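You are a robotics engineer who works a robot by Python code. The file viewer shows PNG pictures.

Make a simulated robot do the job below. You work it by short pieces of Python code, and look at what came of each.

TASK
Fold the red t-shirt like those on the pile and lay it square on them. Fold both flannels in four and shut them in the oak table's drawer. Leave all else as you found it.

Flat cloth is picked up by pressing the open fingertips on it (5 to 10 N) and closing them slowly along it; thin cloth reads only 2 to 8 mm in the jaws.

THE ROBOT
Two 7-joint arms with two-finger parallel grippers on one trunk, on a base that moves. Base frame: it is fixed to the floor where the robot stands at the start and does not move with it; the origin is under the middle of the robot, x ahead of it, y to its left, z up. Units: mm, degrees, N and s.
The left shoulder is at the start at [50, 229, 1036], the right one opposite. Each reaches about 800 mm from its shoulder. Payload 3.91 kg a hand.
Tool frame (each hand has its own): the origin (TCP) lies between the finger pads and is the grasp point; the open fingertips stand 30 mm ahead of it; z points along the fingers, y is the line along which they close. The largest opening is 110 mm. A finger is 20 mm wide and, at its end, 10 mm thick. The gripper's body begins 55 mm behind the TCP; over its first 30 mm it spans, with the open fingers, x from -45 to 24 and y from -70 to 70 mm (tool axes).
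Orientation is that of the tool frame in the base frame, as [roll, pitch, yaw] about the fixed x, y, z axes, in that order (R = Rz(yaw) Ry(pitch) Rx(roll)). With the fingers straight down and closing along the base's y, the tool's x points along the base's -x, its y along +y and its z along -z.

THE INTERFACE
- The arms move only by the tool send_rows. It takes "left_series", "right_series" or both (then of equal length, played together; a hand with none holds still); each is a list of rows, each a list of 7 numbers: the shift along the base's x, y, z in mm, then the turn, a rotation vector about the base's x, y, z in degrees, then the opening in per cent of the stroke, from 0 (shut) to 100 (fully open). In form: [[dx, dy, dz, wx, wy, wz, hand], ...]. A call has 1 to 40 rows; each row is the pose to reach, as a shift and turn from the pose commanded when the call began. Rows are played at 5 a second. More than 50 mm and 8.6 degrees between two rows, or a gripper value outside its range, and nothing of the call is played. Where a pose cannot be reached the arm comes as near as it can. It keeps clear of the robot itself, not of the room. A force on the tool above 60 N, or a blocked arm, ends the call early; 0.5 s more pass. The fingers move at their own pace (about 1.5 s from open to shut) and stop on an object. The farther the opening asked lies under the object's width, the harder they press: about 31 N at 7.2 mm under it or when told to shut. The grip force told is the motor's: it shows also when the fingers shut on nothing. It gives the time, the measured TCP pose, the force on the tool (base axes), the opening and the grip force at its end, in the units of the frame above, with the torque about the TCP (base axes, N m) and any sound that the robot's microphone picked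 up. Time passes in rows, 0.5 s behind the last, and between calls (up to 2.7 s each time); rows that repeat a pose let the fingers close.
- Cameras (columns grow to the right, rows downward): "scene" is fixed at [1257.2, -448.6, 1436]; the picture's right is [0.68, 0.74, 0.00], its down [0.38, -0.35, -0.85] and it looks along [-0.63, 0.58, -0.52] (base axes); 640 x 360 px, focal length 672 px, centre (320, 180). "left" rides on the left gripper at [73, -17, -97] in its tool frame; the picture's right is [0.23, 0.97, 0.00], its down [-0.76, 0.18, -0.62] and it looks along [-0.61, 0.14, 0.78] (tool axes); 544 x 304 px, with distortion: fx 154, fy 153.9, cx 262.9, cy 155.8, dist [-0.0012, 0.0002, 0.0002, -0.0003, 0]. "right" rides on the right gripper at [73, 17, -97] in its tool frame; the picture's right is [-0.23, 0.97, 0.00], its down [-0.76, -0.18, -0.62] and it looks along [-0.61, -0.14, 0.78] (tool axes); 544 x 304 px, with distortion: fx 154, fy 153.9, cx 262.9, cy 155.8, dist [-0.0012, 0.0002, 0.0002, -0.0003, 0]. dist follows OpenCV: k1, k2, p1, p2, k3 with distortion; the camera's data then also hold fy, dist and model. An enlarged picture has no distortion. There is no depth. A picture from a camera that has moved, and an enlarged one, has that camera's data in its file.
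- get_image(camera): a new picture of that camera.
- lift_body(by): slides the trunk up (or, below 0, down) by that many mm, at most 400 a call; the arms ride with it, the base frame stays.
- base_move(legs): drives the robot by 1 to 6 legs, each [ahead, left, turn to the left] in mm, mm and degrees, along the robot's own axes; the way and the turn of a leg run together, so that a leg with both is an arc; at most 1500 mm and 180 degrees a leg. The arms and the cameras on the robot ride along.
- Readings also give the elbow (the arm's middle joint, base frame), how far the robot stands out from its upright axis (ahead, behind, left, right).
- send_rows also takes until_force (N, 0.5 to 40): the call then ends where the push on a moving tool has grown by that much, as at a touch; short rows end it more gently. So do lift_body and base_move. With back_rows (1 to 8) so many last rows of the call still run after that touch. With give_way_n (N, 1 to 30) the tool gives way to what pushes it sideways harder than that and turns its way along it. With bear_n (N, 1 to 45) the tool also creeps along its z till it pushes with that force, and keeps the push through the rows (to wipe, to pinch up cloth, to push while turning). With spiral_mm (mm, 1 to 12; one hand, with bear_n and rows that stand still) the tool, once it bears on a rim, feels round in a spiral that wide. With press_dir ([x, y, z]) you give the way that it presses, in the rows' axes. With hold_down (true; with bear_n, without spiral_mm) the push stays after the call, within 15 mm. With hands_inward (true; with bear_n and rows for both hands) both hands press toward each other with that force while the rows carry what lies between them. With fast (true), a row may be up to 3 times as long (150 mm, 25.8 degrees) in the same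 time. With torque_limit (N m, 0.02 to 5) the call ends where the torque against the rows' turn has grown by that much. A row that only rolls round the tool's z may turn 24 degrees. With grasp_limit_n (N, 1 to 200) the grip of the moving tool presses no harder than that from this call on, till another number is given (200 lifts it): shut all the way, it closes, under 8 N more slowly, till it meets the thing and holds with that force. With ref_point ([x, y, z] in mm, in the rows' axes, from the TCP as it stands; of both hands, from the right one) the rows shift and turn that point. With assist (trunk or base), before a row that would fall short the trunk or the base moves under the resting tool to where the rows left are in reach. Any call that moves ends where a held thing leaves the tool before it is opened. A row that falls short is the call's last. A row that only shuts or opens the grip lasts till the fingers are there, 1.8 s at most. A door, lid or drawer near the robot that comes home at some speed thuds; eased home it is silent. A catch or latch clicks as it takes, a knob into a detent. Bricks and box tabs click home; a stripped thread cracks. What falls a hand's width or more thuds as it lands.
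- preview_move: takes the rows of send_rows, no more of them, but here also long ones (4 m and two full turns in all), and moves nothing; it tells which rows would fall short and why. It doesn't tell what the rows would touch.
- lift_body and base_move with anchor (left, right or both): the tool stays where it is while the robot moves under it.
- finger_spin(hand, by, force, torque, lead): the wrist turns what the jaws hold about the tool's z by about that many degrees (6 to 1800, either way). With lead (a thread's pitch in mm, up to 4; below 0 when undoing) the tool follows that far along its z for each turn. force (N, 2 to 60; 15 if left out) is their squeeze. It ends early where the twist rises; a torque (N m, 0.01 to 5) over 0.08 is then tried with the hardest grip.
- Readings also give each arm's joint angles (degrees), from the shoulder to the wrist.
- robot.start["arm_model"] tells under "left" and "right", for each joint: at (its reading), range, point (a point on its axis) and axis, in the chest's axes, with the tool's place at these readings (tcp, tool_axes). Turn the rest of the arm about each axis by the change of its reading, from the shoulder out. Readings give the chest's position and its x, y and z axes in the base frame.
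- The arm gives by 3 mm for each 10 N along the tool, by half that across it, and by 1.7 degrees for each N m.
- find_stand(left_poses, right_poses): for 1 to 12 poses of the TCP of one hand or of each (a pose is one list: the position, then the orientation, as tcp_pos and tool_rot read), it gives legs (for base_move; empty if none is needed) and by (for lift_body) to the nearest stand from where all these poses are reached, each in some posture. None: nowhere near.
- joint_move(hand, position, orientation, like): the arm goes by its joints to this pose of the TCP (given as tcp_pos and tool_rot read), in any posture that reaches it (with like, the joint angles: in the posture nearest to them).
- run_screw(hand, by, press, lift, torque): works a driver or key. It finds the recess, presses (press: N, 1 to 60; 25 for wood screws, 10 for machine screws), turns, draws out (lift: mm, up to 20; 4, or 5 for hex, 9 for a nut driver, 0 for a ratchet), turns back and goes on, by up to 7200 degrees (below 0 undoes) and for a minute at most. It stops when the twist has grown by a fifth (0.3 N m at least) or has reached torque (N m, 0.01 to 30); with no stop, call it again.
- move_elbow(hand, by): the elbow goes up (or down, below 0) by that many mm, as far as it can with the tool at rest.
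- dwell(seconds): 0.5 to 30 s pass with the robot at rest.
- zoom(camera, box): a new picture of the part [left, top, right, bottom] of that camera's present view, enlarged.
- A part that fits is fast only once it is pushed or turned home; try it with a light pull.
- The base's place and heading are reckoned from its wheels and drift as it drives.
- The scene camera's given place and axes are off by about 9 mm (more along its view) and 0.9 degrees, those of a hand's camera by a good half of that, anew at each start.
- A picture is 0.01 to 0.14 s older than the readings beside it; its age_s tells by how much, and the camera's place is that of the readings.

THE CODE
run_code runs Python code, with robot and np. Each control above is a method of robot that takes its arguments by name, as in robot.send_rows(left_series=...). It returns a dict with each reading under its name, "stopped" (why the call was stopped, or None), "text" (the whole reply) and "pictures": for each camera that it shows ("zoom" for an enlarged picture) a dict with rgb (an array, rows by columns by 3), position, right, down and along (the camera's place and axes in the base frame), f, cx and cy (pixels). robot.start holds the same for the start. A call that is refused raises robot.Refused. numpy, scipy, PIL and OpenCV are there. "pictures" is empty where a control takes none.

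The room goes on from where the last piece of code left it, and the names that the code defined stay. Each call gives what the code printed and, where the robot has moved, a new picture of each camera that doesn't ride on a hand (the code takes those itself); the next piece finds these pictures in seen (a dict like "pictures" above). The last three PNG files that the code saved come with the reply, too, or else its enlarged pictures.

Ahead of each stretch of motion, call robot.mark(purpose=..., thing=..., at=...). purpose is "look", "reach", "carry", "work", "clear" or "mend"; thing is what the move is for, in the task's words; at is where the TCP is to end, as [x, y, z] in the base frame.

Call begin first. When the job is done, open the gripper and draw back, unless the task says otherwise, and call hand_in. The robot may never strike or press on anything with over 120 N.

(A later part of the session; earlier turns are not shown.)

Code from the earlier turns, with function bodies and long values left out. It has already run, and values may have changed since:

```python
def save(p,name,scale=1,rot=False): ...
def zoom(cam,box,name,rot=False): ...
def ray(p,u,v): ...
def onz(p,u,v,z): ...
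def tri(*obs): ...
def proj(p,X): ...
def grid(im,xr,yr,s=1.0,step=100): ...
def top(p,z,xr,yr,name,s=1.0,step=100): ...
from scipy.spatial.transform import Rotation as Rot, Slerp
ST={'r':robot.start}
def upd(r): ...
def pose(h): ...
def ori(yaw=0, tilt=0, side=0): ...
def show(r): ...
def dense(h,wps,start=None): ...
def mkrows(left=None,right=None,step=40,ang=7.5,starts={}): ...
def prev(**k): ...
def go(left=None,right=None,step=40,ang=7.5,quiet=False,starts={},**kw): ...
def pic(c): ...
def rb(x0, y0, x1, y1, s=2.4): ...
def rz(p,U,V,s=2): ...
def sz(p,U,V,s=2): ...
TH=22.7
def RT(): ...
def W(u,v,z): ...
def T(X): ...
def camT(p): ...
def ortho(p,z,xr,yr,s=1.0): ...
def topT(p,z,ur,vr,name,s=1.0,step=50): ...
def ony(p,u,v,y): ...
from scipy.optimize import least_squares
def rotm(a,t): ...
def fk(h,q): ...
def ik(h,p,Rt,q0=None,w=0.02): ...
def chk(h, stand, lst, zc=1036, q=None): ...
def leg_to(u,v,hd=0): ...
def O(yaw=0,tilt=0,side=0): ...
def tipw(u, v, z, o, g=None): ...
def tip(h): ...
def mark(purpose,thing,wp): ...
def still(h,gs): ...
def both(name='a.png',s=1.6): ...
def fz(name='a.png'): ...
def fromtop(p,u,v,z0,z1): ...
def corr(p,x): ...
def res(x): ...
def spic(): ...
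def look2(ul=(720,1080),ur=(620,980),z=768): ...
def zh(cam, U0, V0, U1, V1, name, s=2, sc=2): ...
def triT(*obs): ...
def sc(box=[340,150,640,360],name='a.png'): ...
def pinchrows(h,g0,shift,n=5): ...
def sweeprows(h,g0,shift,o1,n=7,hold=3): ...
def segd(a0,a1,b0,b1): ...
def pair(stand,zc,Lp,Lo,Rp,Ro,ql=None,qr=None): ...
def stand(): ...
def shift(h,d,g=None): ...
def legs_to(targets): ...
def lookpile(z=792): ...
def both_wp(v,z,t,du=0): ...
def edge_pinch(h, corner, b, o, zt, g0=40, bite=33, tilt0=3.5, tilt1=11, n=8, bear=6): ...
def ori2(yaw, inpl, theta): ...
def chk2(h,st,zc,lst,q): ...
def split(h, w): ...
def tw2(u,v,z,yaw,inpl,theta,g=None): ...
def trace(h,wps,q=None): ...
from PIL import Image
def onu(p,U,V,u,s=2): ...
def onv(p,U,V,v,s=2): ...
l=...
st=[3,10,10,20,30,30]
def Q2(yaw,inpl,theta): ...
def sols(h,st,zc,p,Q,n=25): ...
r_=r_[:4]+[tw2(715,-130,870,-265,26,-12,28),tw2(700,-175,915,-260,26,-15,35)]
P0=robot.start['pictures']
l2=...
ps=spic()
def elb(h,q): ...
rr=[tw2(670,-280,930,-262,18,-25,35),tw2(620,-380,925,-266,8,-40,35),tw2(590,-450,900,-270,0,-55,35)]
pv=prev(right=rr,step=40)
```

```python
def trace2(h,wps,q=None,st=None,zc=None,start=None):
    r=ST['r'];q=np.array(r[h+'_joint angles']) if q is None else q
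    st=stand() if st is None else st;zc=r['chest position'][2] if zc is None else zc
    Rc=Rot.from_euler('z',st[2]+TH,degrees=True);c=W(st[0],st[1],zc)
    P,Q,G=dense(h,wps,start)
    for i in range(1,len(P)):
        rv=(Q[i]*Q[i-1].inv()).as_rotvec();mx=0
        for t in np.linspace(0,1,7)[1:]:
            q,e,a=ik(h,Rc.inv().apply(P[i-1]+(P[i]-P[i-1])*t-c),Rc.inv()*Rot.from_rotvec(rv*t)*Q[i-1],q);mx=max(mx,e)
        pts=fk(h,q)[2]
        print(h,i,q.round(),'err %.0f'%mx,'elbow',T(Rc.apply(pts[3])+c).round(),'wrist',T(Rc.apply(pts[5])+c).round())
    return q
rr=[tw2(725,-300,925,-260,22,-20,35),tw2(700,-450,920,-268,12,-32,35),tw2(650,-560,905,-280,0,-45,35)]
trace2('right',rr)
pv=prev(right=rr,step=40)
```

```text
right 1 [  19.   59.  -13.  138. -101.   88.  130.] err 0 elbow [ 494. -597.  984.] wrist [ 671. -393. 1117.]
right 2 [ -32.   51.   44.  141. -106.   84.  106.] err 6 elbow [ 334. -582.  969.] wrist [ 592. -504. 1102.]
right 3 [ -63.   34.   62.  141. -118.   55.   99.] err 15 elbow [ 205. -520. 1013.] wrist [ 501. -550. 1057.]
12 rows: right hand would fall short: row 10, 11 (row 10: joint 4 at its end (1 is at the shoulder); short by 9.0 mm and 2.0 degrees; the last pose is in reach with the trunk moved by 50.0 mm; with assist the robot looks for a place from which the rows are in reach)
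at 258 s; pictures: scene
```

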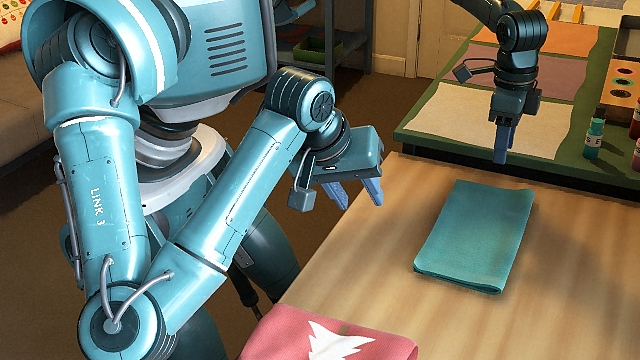

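```python
rr=[tw2(740,-300,915,-260,22,-20,35),tw2(730,-460,905,-268,12,-32,35),tw2(685,-585,885,-280,0,-45,35)]
ll=[tipw(826,162,835,(0,0,-2),46),tipw(826,164,815,(0,0,-5),46),tipw(826,165,795,(0,0,-7),46)]
trace2('right',rr)
pv=prev(left=ll,right=rr,step=40)
if 'every row' in pv['text']:
    mark('reach','teal flannel',ll[-1])
    r=go(left=ll,right=rr,step=40)
    a,b=both('b.png',2)
    topT(a,770,(720,930),(60,250),'c.png',4)
```

```text
right 1 [  21.   57.  -16.  135. -103.   87.  128.] err 0 elbow [ 500. -593.  979.] wrist [ 686. -393. 1107.]
right 2 [ -25.   50.   36.  136. -111.   84.  104.] err 0 elbow [ 357. -580.  955.] wrist [ 618. -510. 1088.]
right 3 [ -39.   28.   54.  136. -126.   71.   90.] err 0 elbow [ 265. -494.  918.] wrist [ 532. -558. 1041.]
12 rows: every row is in reach
t 261.8 stopped: None
left [696.7, 473.9, 824.9] [-173.1, -0.2, -157.3] F [-0.1, 0.1, -0.1] w 51.3 g 0.1 q [71.2, 57.4, -86.7, 98.5, 83.4, -74.7, 41.0] el [405.1, 575.1, 1074.0]
right [837.4, -279.4, 906.7] [-135.3, -0.2, -77.3] F [-0.6, -1.1, -1.5] w 38.9 g 0.1 q [-40.5, 30.8, 53.1, 135.7, -126.4, 69.8, 92.5] el [435.1, -366.2, 927.9]
base [385.3, 47.2, 22.4] chest [381.1, 46.2, 1132.6] out [500.0, 300.0, 540.0, 560.0]
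  > left joints allow a turn about the tool's z of: [210.0, -130.0]
  > right joints allow a turn about the tool's z of: [130.0, -280.0]
  > stops so far: 1
at 262 s; pictures: scene, b.png, c.png
```

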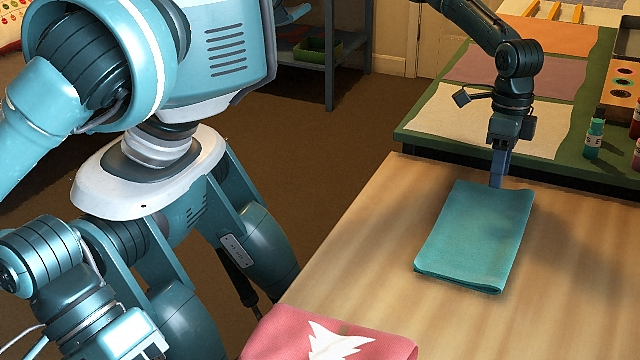

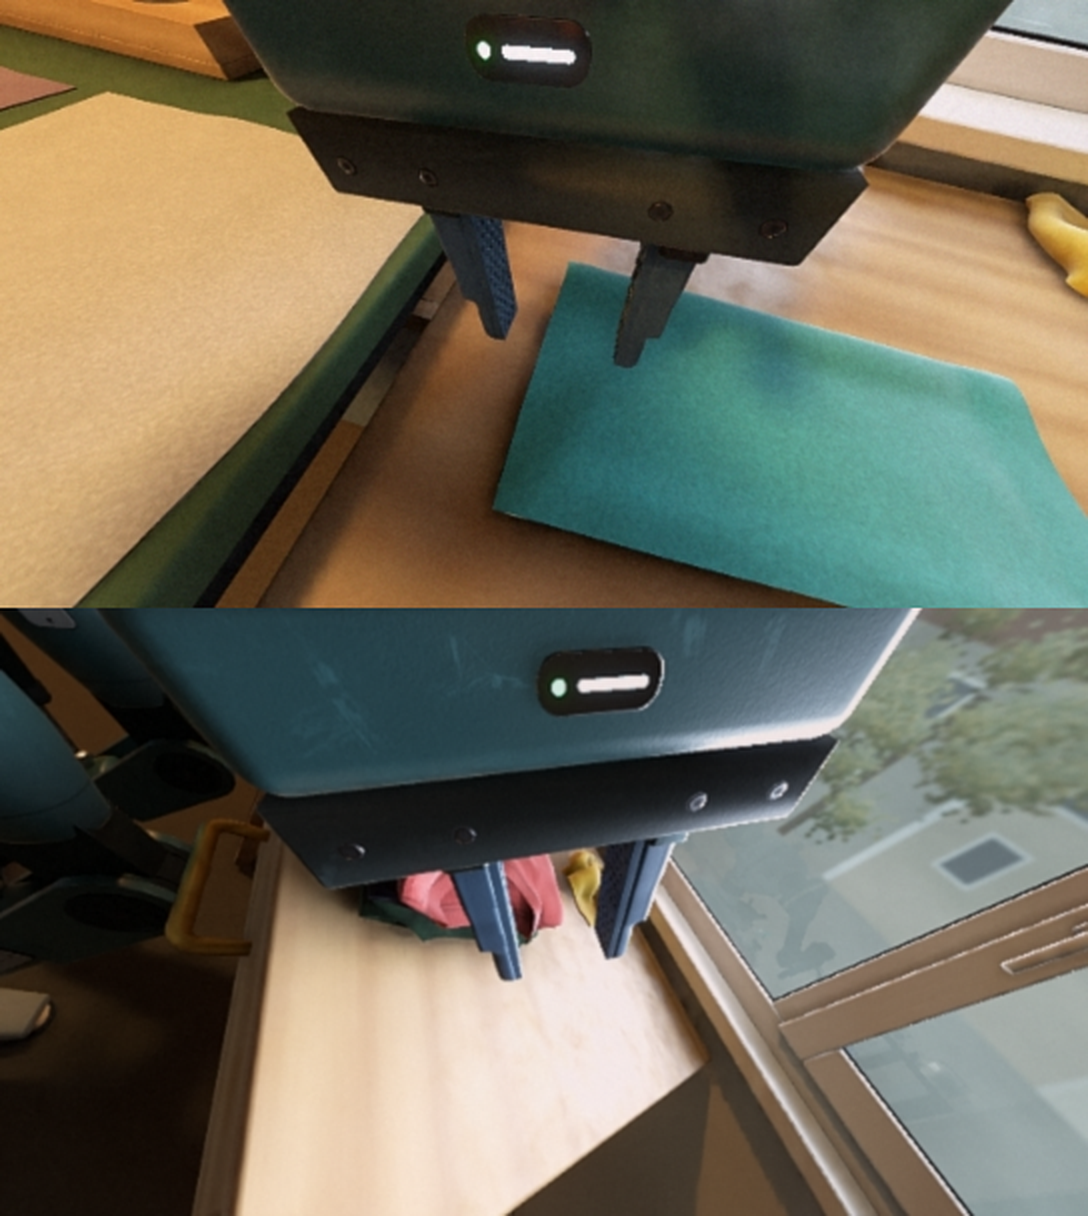

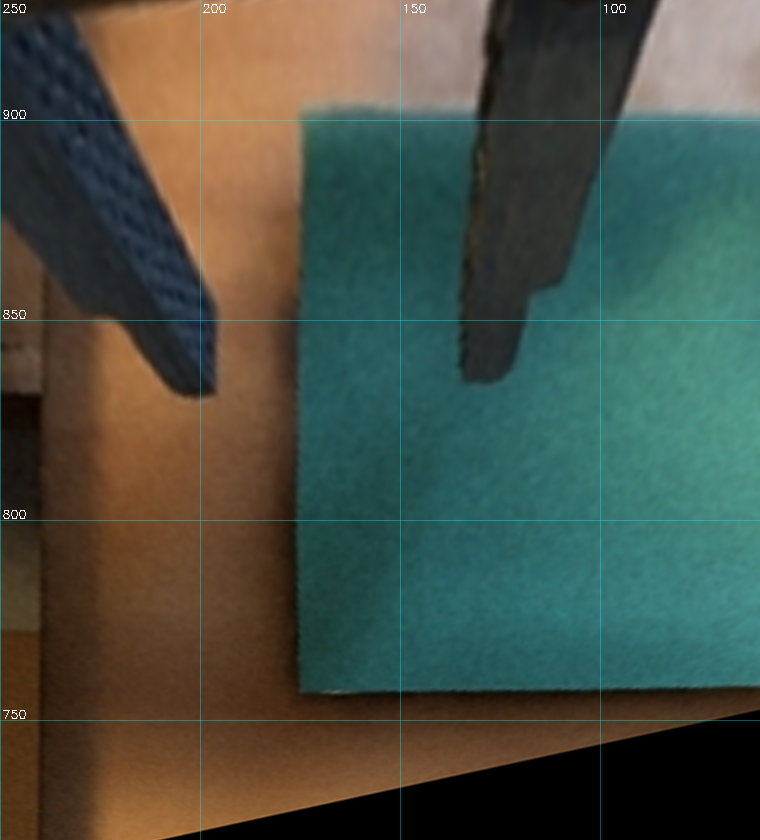

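```python
robot.mark(purpose='reach',thing='teal flannel',at=[float(x) for x in tipw(829,140,768,(0,0,-12))[0]])
r=edge_pinch('left',(829,175),(0,-1),(0,0,-1),765,g0=46,bite=36,tilt0=7,tilt1=12,n=9,bear=6)
pl=zh('left',380,200,780,460,'a.png')
p=sc([400,130,560,300],'c.png')
```

```text
touch [829.4 164.5 768.9] [-1.5, 0.1, 7.0]
closed [830.2 139.9 769.3] 9.3 29.8 [-0.8, 2.0, 6.3]
at 266 s; pictures: scene, a.png, c.png
```

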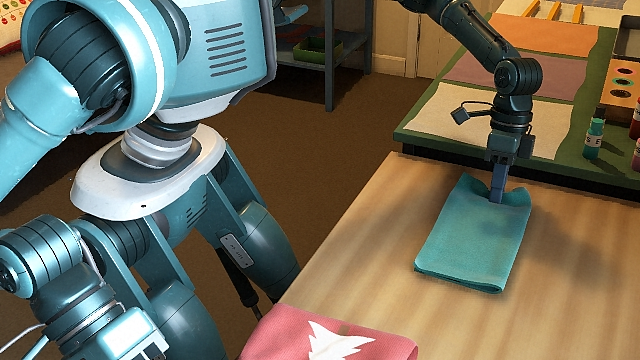

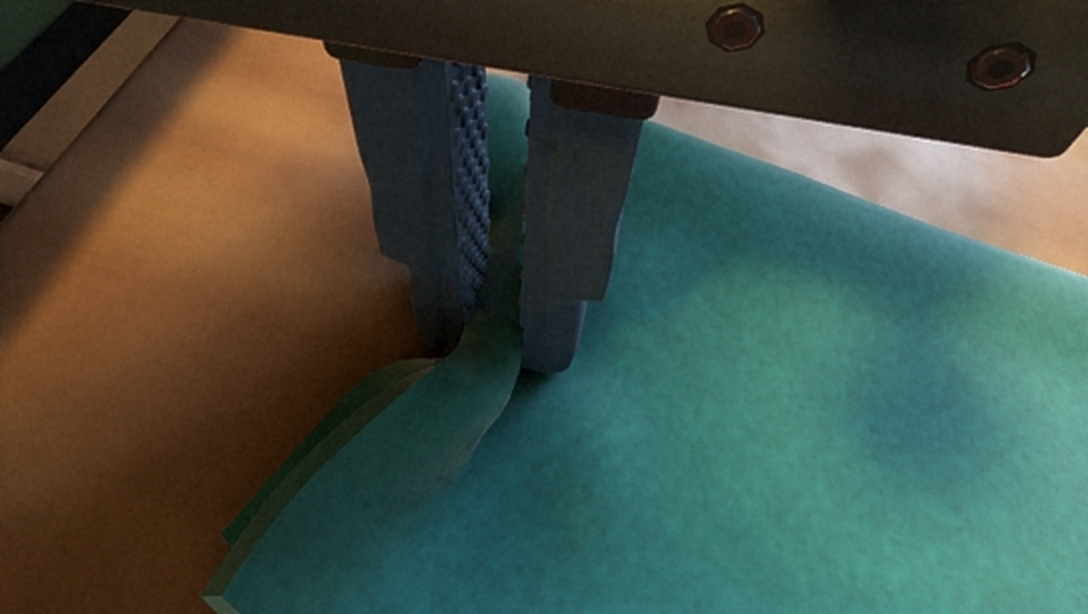

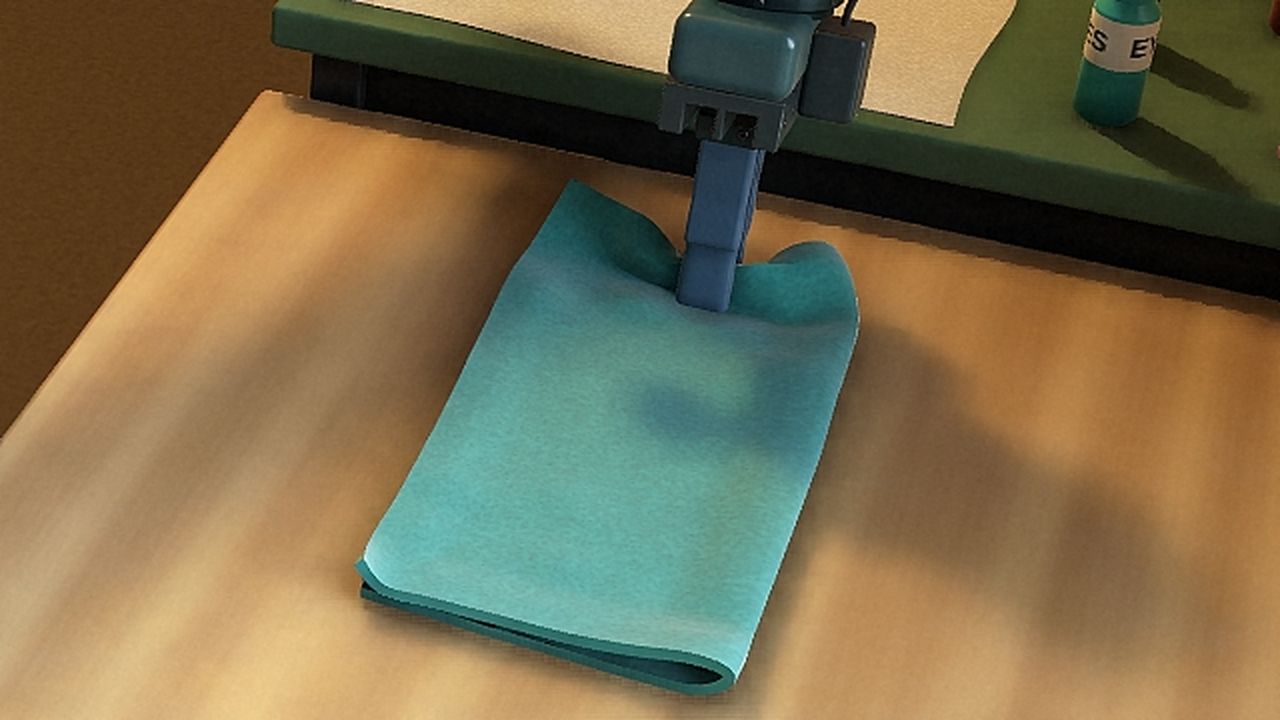

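```python
l2=[tipw(830,138,785,(0,0,-12),0),tipw(830,118,830,(0,0,-8),0)]
mark('work','teal flannel',l2[-1])
r=go(left=l2,step=[8,20])
pl=zh('left',380,200,780,520,'a.png')
p=sc([400,110,560,300],'c.png')
```

```text
t 267.5 stopped: None
left [717.6, 432.9, 856.8] [-172.1, -0.2, -157.3] F [0.0, 0.2, -0.7] w 8.4 g 26.5 q [73.1, 52.7, -83.6, 100.9, 84.1, -79.1, 47.6] el [430.1, 568.0, 1074.9]
right [837.5, -279.2, 906.9] [-135.3, -0.2, -77.2] F [-0.8, -1.0, -1.0] w 38.9 g 0.1 q [-40.4, 30.8, 53.1, 135.8, -126.4, 69.8, 92.5] el [435.1, -366.2, 927.9]
base [385.3, 47.2, 22.4] chest [381.1, 46.3, 1132.6] out [510.0, 300.0, 530.0, 560.0]
  > left joints allow a turn about the tool's z of: [220.0, -120.0]
  > stops so far: 1
at 268 s; pictures: scene, a.png, c.png
```

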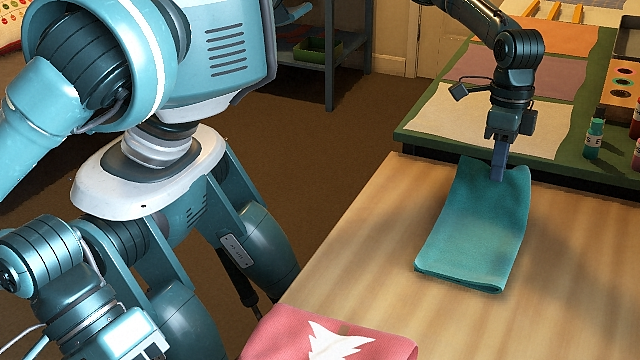

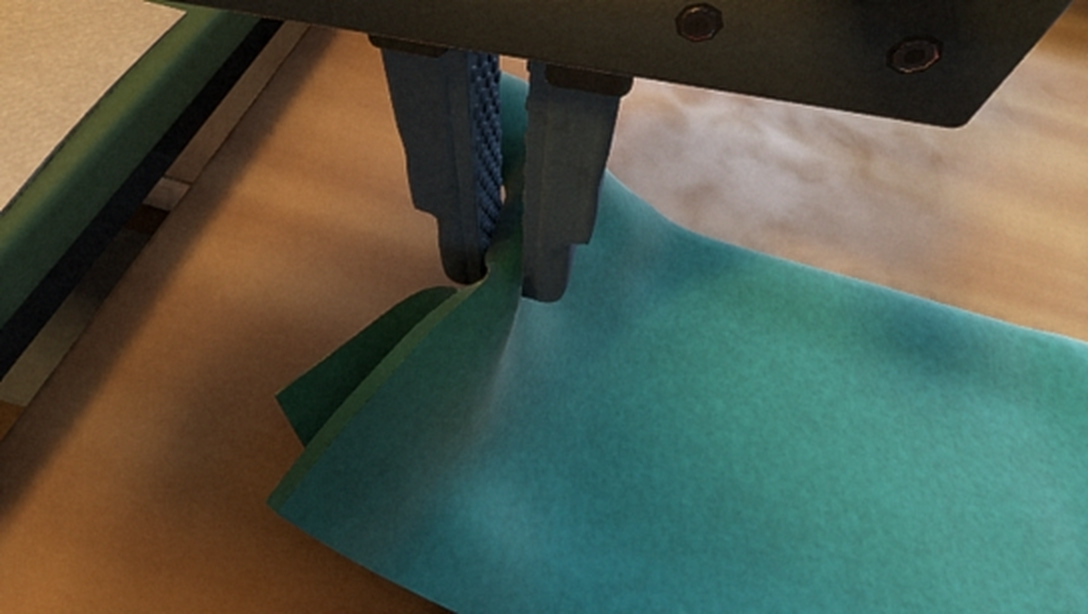

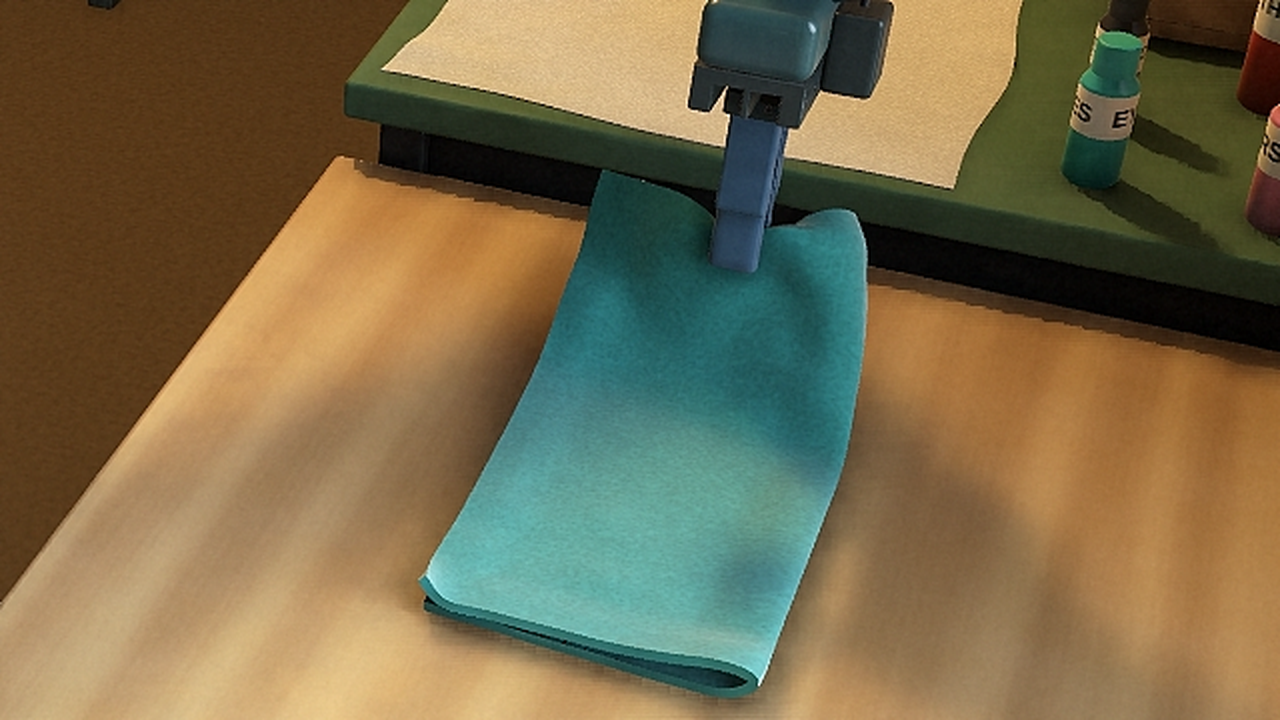

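```python
l2=[tipw(830,72,860,(0,0,4),0),tipw(829,15,856,(0,0,20),0),tipw(828,-38,826,(0,0,35),0),tipw(827,-70,787,(0,0,44),0)]
pv=prev(left=l2,step=20)
if 'every row' in pv['text']:
    mark('work','teal flannel',l2[-1])
    r=go(left=l2,step=20)
    pl=zh('left',330,180,780,520,'a.png')
    p=sc([380,150,600,330],'c.png')
```

```text
15 rows: every row is in reach
t 271.0 stopped: None
left [798.4, 234.7, 808.1] [135.8, 0.0, -157.1] F [-0.7, -0.6, -0.4] w 7.5 g 24.3 q [78.9, -15.9, -116.5, 50.6, 80.8, -106.7, 69.1] el [643.1, 292.0, 1067.9]
right [837.4, -279.3, 906.9] [-135.3, -0.2, -77.2] F [-0.6, -1.2, -1.0] w 38.9 g 0.1 q [-40.4, 30.7, 53.0, 135.7, -126.5, 69.7, 92.5] el [434.9, -366.2, 929.0]
base [385.3, 47.2, 22.4] chest [381.0, 46.1, 1133.3] out [500.0, 300.0, 300.0, 560.0]
  > left joints allow a turn about the tool's z of: [240.0, -100.0]
  > stops so far: 1
at 271 s; pictures: scene, a.png, c.png
```

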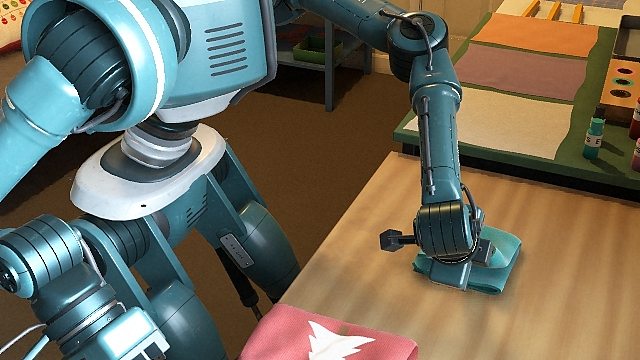

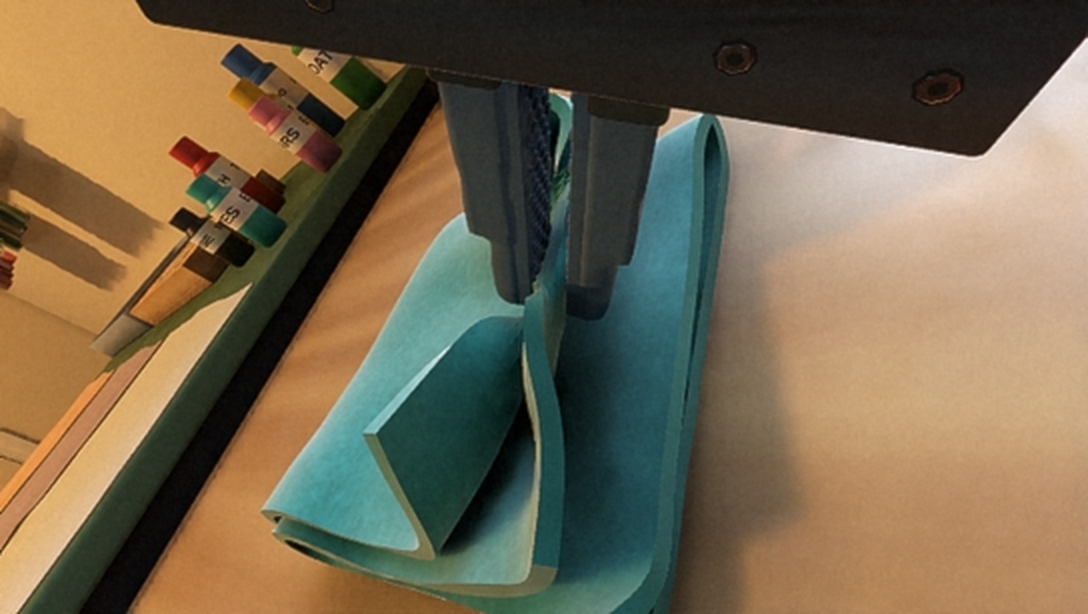

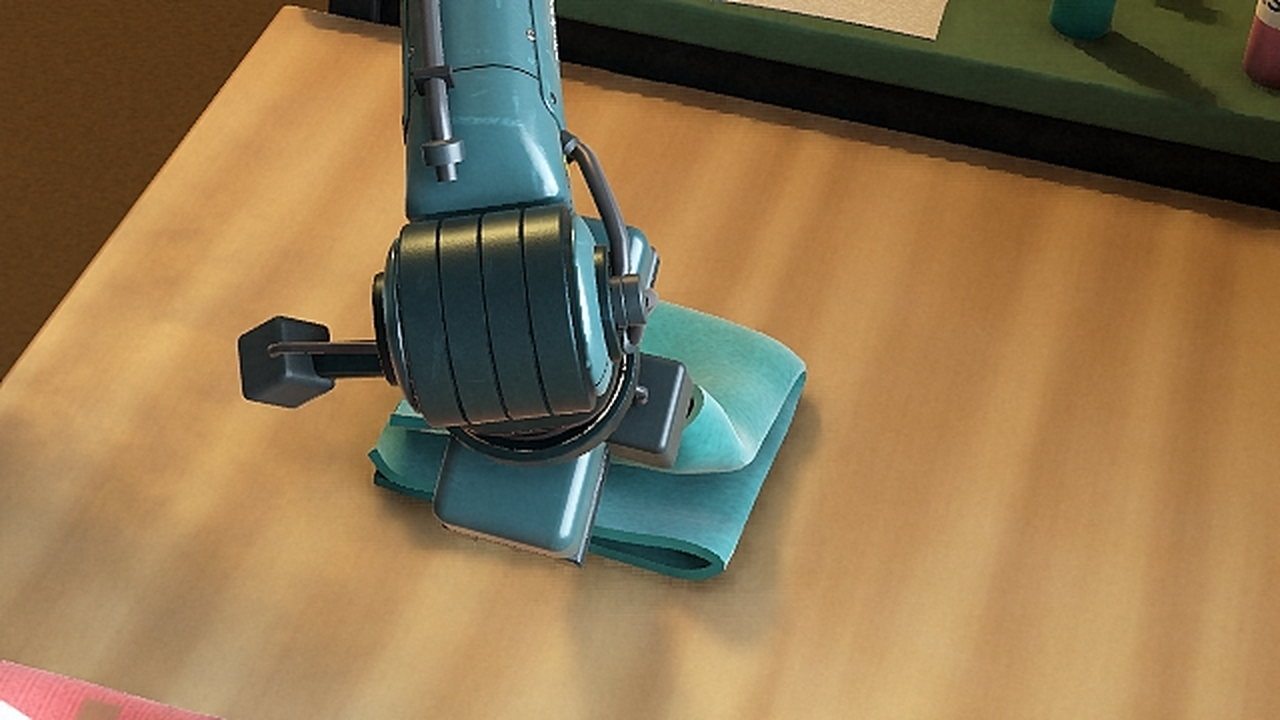

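```python
pl=zh('left',330,280,780,608,'a.png')
a=pic('left')
print(pl['rgb'].shape)
def side_view(p,u,vr,zr,name,s=6):
    # resample the picture on the vertical plane u=const (zoom pictures: no distortion)
    import cv2
    vs=np.arange(vr[1],vr[0],-1/s);zs=np.arange(zr[1],zr[0],-1/s);V,Z=np.meshgrid(vs,zs)
    X=np.stack([np.full_like(V,u),V,Z],-1).reshape(-1,3);X=RT().apply(X)-np.array(p['position'])
    d=X@np.array(p['along']);x=X@np.array(p['right'])/d*p['f']+p['cx'];y=X@np.array(p['down'])/d*p['f']+p['cy']
    im=cv2.remap(p['rgb'],x.reshape(V.shape).astype('f4'),y.reshape(V.shape).astype('f4'),cv2.INTER_CUBIC)
    from PIL import ImageDraw
    I=Image.fromarray(im);D=ImageDraw.Draw(I)
    for v in range(int(np.ceil(vr[0]/20)*20),vr[1],20): xx=(vr[1]-v)*s;D.line([xx,0,xx,I.height],fill=(255,255,0));D.text((xx+2,2),str(v))
    for z in range(int(np.ceil(zr[0]/20)*20),zr[1],20): yy=(zr[1]-z)*s;D.line([0,yy,I.width,yy],fill=(255,255,0));D.text((2,yy+2),str(z))
    I.save(name)
side_view(pl,760,(-130,70),(750,840),'c.png')
print(tip('left'))
```

```text
(307, 544, 3)
[827.1 -70.7 786.6]
at 271 s; pictures: a.png, c.png
```

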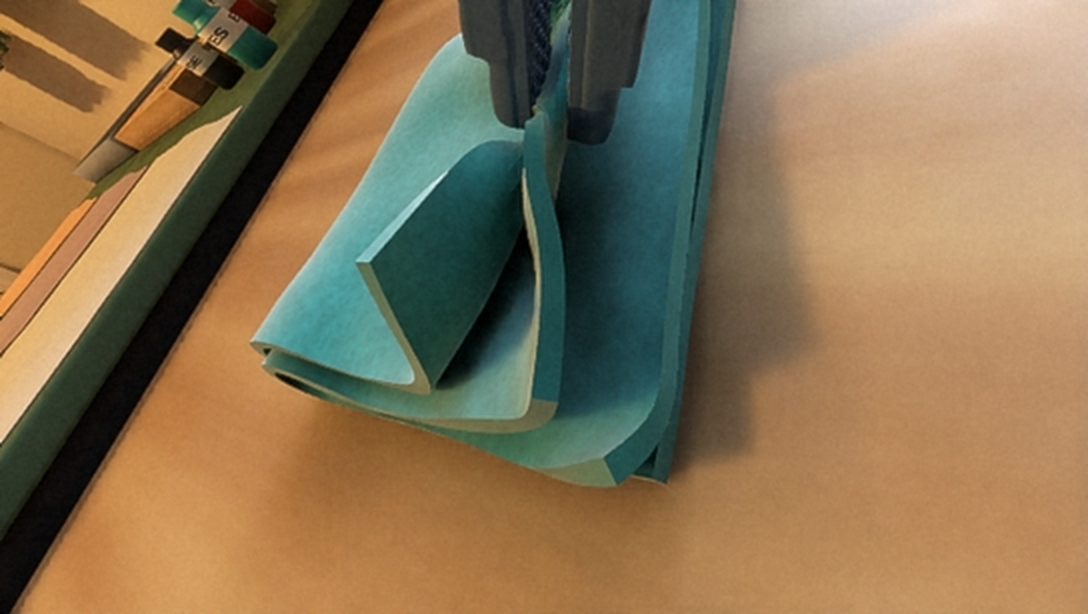

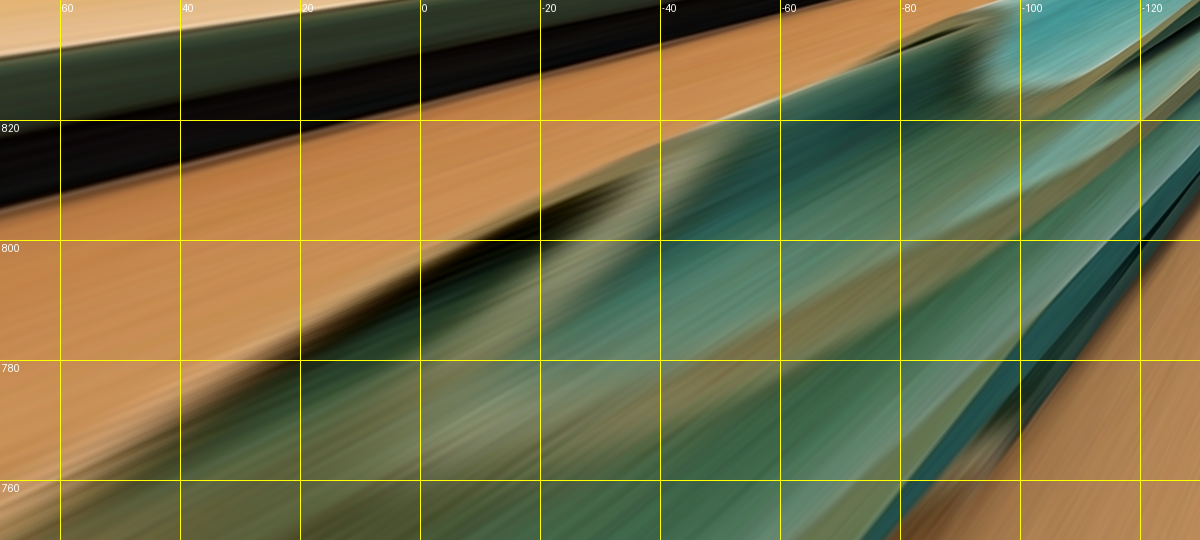

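```python
def rzz(p,U,V,s=2):
    H,Wd=p['rgb'].shape[:2];return (p,Wd-U/s,H-V/s)
for nm,(U,V),zs in [('bottom corner',(665,484),[763]),('2nd corner',(610,470),[775,780]),('fold',(252,345),[780,790]),('outer bend',(428,388),[780,785]),('outer tip',(362,262),[810,820,830]),('inner bend',(530,425),[775,780]),('inner tip',(543,402),[790,800,810,820]),('far corner',(460,38),[780,790])]:
    print(nm,[T(onz(*rzz(pl,U,V),z)).round().tolist() for z in zs])
print(T(np.array(pl['position'])))
topT(p,775,(720,930),(-140,100),'c.png',4)
```

```text
bottom corner [[760.0, -96.0, 763.0]]
2nd corner [[760.0, -94.0, 775.0], [759.0, -98.0, 780.0]]
fold [[769.0, 76.0, 780.0], [768.0, 47.0, 790.0]]
outer bend [[766.0, -42.0, 780.0], [765.0, -50.0, 785.0]]
outer tip [[782.0, -48.0, 810.0], [777.0, -70.0, 820.0], [773.0, -92.0, 830.0]]
inner bend [[763.0, -72.0, 775.0], [763.0, -78.0, 780.0]]
inner tip [[765.0, -91.0, 790.0], [764.0, -101.0, 800.0], [763.0, -112.0, 810.0], [761.0, -122.0, 820.0]]
far corner [[891.0, 17.0, 780.0], [875.0, -5.0, 790.0]]
[ 755.23051129 -171.21029414  866.        ]
at 271 s; pictures: c.png
```

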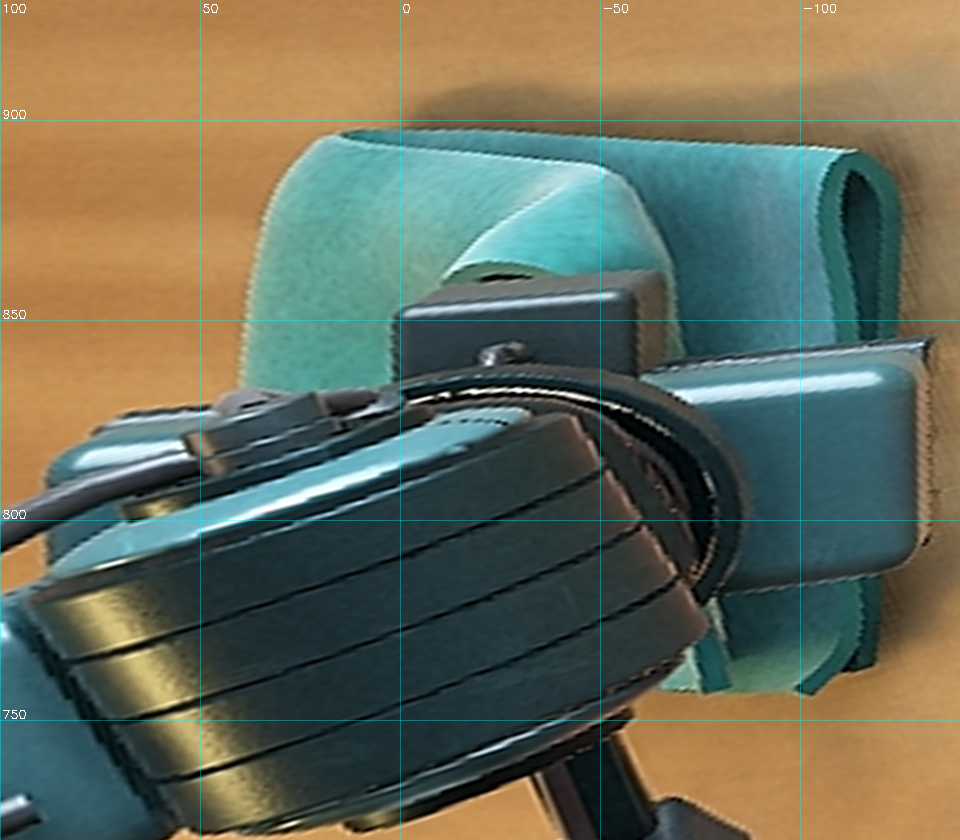

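```python
l2=[tipw(827,-72,790,(0,0,43),18),tipw(827,-90,786,(0,0,32),18),tipw(827,-106,780,(0,0,18),18),tipw(827,-124,778,(0,0,12),18),tipw(825,-128,805,(0,0,6),18),tipw(820,-105,850,(0,0,0),18)]
st=[2,8,8,8,20,25]
pv=prev(left=l2,step=st)
if 'every row' in pv['text']:
    mark('clear','teal flannel',l2[-1])
    r=go(left=l2,step=st)
    pl=zh('left',200,200,780,608,'a.png')
    p=sc([380,150,600,330],'c.png')
```

```text
13 rows: every row is in reach
t 274.2 stopped: None
left [797.4, 219.7, 880.5] [-179.8, 0.1, -157.6] F [-0.1, 0.5, -0.5] w 19.4 g 0.0 q [85.8, 13.9, -96.0, 88.5, 86.0, -82.7, 75.0] el [600.1, 443.9, 1109.0]
right [837.5, -279.4, 906.6] [-135.3, -0.2, -77.2] F [-0.8, -1.2, -1.1] w 38.9 g 0.1 q [-40.5, 30.7, 52.9, 135.7, -126.6, 69.6, 92.4] el [434.1, -365.9, 929.2]
base [385.3, 47.2, 22.4] chest [381.2, 46.0, 1133.8] out [500.0, 300.0, 340.0, 560.0]
  > left joints allow a turn about the tool's z of: [240.0, -100.0]
  > stops so far: 1
at 274 s; pictures: scene, a.png, c.png
```

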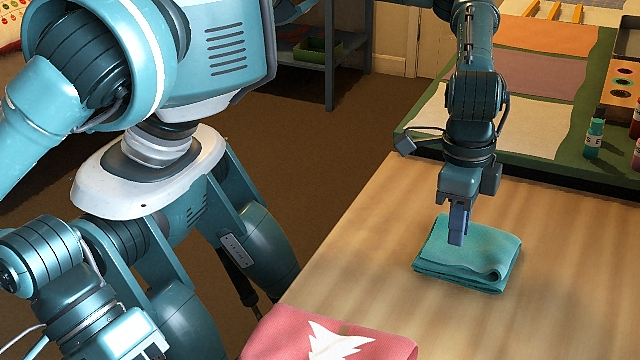

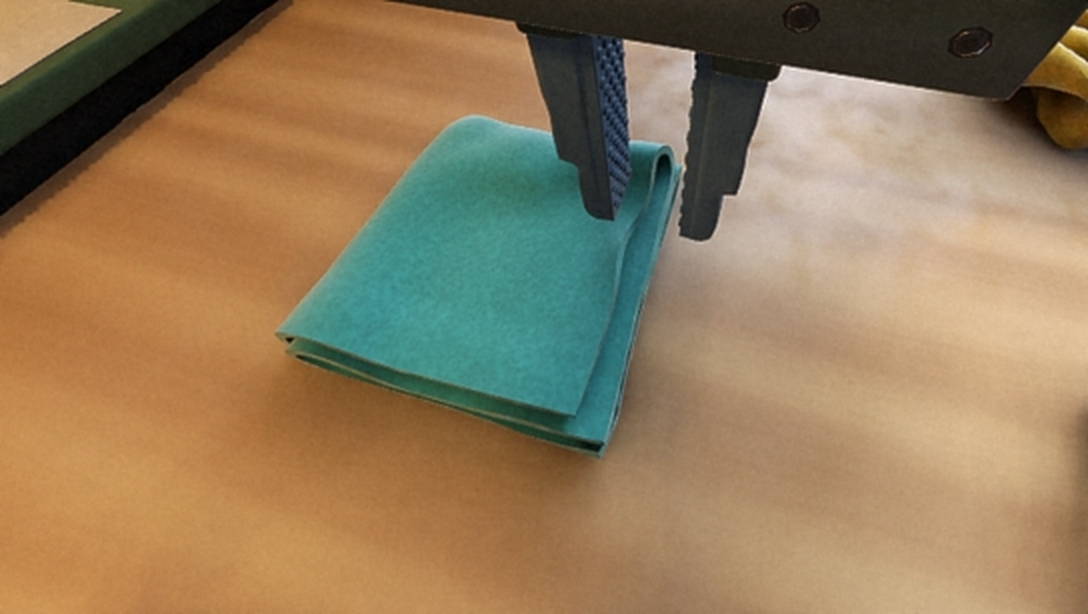

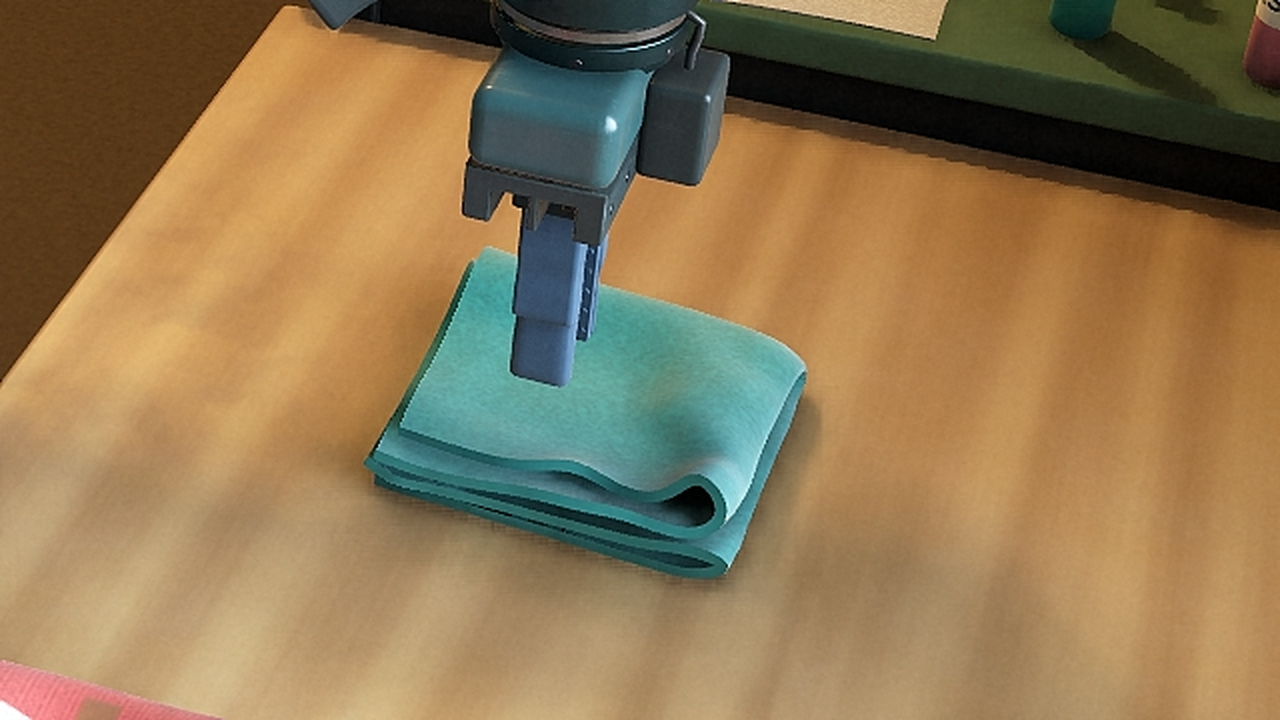

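```python
print(T(onz(*sz(p,703,478),797)),T(onz(*rzz(pl,665,150),797)),triT(sz(p,703,478),rzz(pl,665,150)))
topT(pl,780,(720,930),(-140,100),'c.png',4)
pr=zh('right',0,0,500,500,'a.png')
import cv2
g=(255*(pr['rgb'][::-1,::-1]/255.)**0.45).astype('u1');Image.fromarray(g).resize((1088,614),Image.LANCZOS).save('a.png')
pq=sc([40,170,340,360],'b.png')
```

```text
[877.70984304 -94.15315438 797.        ] [886.78849266 -95.92359056 797.        ] (array([880., -98., 802.]), [2.4, 2.4])
at 274 s; pictures: c.png, a.png, b.png
```

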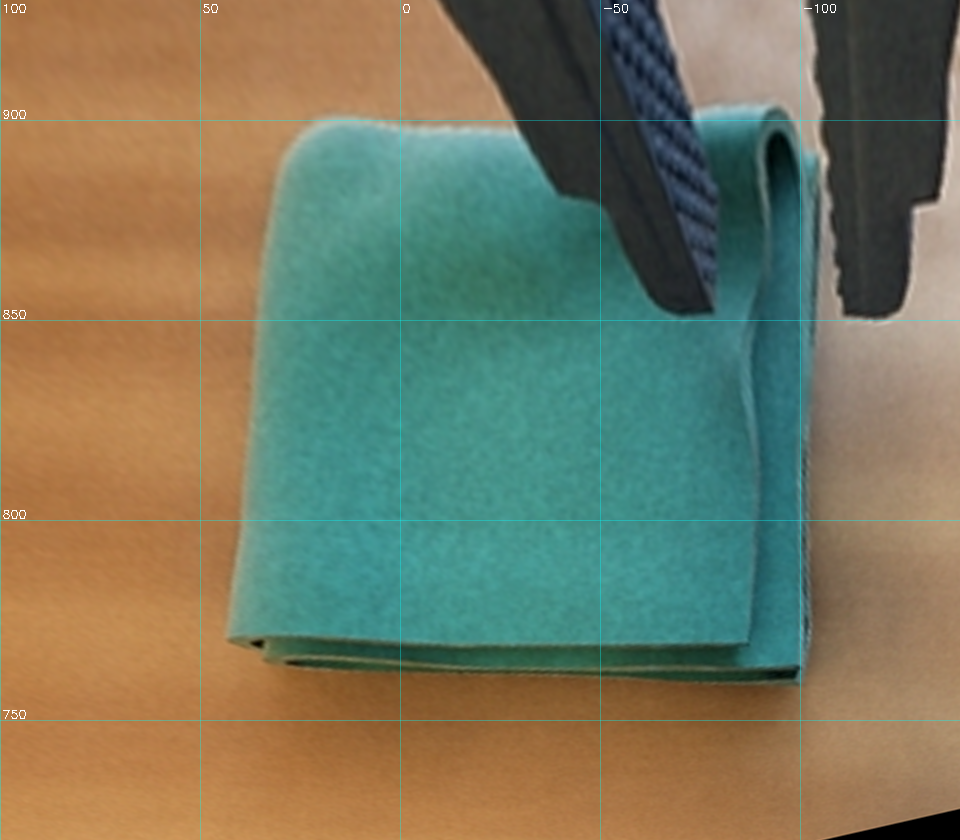

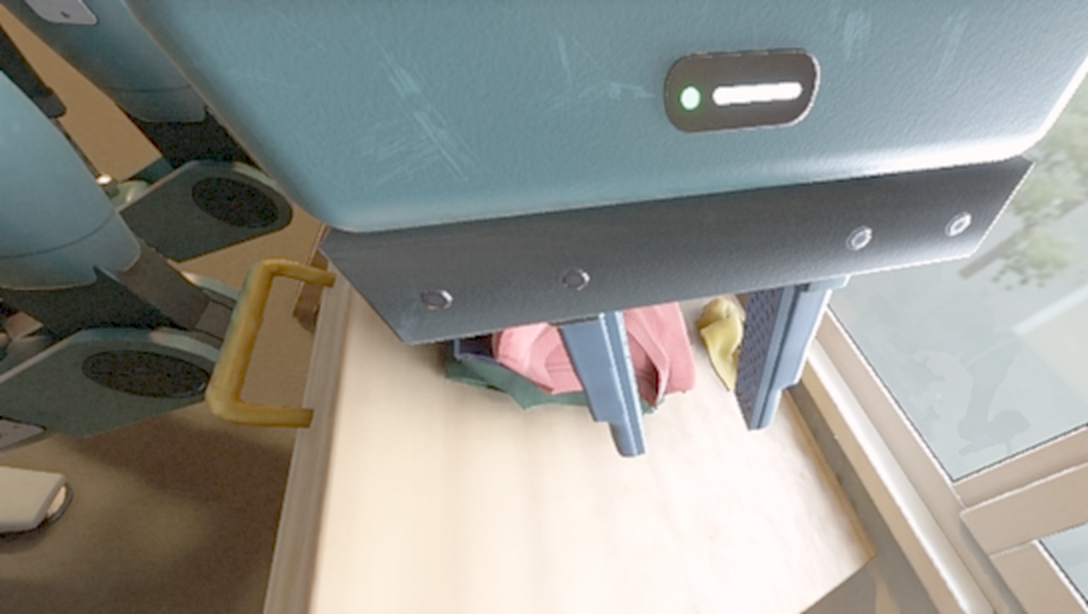

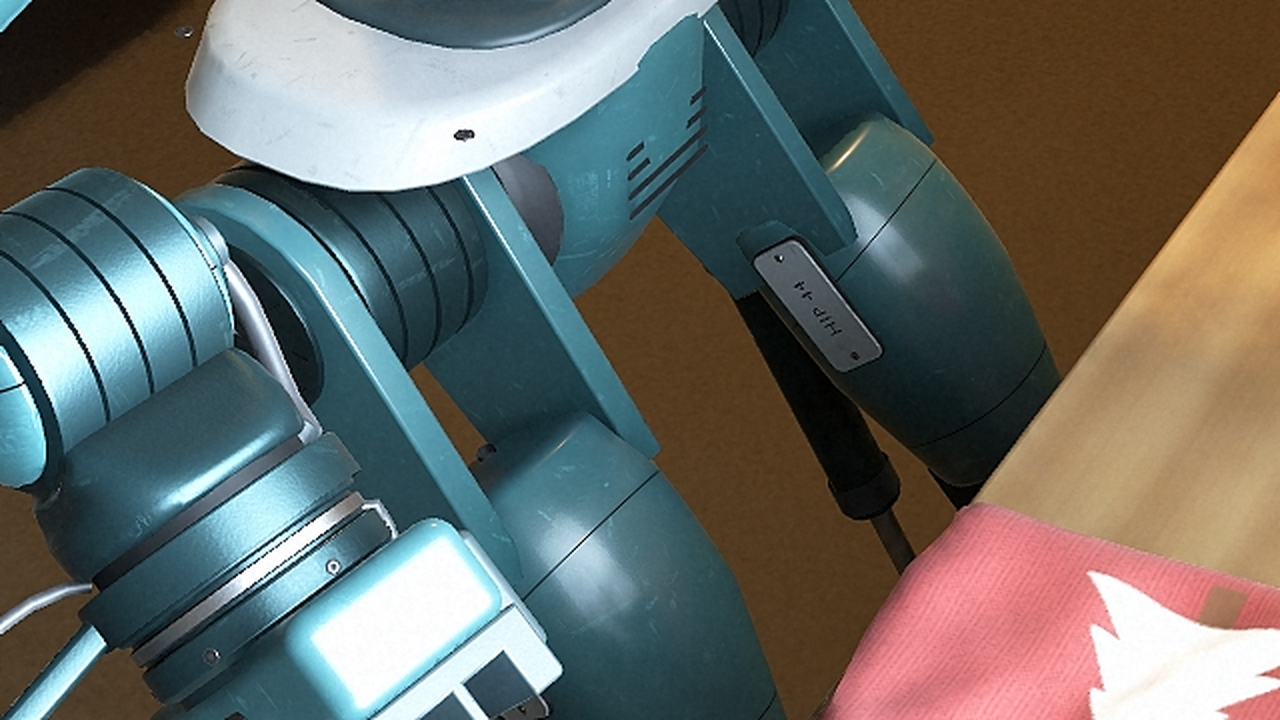

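```python
def rayT(p,U,V):
    o,d=ray(p,U,V);o_=T(o);return o_,T(o+d)-o_
def sym(o1,o2,vc=-105.1):
    (a,da),(b,db)=o1,o2
    def f(x):
        A=np.array([x[0],vc-x[1],x[2]]);B=np.array([x[0],vc+x[1],x[2]])
        return np.r_[np.cross(A-a,da/np.linalg.norm(da)),np.cross(B-b,db/np.linalg.norm(db))]
    s=least_squares(f,[450,150,700]);return s.x.round(),np.abs(s.fun).max().round(1)
print('inner plate',sym(rayT(pq,658/2,452/2),rayT(pq,856/2,242/2)))
print('outer plate',sym(rayT(pq,520/2,570/2),rayT(pq,933/2,140/2)))
for nm,(U,V),vs in [('R knee disc',(150,372),[-300,-280,-260]),('L knee disc',(238,205),[-20,0,20]),('L knee front',(293,212),[-20,0,20]),('toe',(68,492),[-280,-250]),('table leg foot',(308,322),[215]),('handle near post',(225,412),[-473]),('handle far',(262,268),[-358])]:
    o,d=rayT(*rzz(pr,U,V));print(nm,[(o+d*(v-o[1])/d[1]).round().tolist() for v in vs])
s0=P0['scene']
print('start knees',[onz(s0,300/1.6,460/1.6,z).round() for z in (380,420,460)],[onz(s0,100/1.6,565/1.6,z).round() for z in (380,420,460)])
print('leg',[T(onz(P0['left'],440/1.6,(1208-1062)/1.6,0)).round(),T(onz(P0['left'],452/1.6,(1208-1062)/1.6,0)).round(),T(onz(P0['right'],565/1.6,(692-576)/1.6,0)).round(),T(onz(P0['right'],580/1.6,(682-576)/1.6,0)).round()])
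```

```text
inner plate (array([410.,  86., 673.]), np.float64(0.4))
outer plate (array([404., 176., 678.]), np.float64(1.2))
R knee disc [[511.0, -300.0, 448.0], [508.0, -280.0, 417.0], [504.0, -260.0, 387.0]]
L knee disc [[521.0, -20.0, 438.0], [519.0, 0.0, 421.0], [518.0, 20.0, 404.0]]
L knee front [[569.0, -20.0, 456.0], [569.0, 0.0, 440.0], [569.0, 20.0, 423.0]]
toe [[453.0, -280.0, 137.0], [443.0, -250.0, 68.0]]
table leg foot [[637.0, 215.0, -53.0]]
handle near post [[567.0, -473.0, 680.0]]
handle far [[565.0, -358.0, 678.0]]
start knees [array([132., 157., 380.]), array([174., 134., 420.]), array([217., 111., 460.])] [array([ 132., -156.,  380.]), array([ 175., -167.,  420.]), array([ 217., -178.,  460.])]
leg [array([641., 224.,   0.]), array([649., 270.,   0.]), array([645., 223.,   0.]), array([644., 276.,  -0.])]
at 274 s; pictures: none, as the robot has not moved
```

```python
l2=[tipw(874,-82,822,(0,3,0),20),tipw(878,-76,802,(0,3,0),20)]
mark('work','teal flannel',tipw(880,-76,778,(0,3,0)))
r=go(left=l2,step=25,quiet=True)
r=go(left=[tipw(880,-76,775,(0,3,0),20)],step=6,until_force=4,quiet=True);print(tip('left'),r['left_ft_force'],r['stopped'])
l2=[tipw(876,-70,815,(0,5,0),22),tipw(840,-10,890,(3,15,0),30),tipw(800,70,930,(5,28,0),40)]
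mark('clear','teal flannel',l2[-1])
r=go(left=l2,step=35)
p=sc([380,180,560,310],'c.png')
```

```text
[880.6 -76.1 778.2] [-0.2, 0.3, 2.0] stopped in row 5 (left hand): the force on the tool changed by as much as was asked; the commanded pose now lies on the row's line, as far along as the tool got
t 279.4 stopped: None
left [698.5, 366.3, 955.2] [-179.7, 27.9, -152.0] F [-0.2, 0.5, 0.0] w 44.1 g 0.2 q [95.4, 51.3, -98.9, 132.1, 61.3, -82.8, 89.3] el [445.0, 568.9, 1154.1]
right [837.6, -279.5, 906.3] [-135.4, -0.2, -77.3] F [-0.5, -1.1, -0.9] w 38.9 g 0.0 q [-40.5, 30.3, 52.4, 135.4, -126.9, 69.1, 92.1] el [432.9, -365.0, 932.0]
base [385.3, 47.2, 22.4] chest [381.3, 46.1, 1137.0] out [440.0, 300.0, 520.0, 560.0]
  > left joints allow a turn about the tool's z of: [280.0, -90.0]
  > stops so far: 1
at 279 s; pictures: scene, c.png
```

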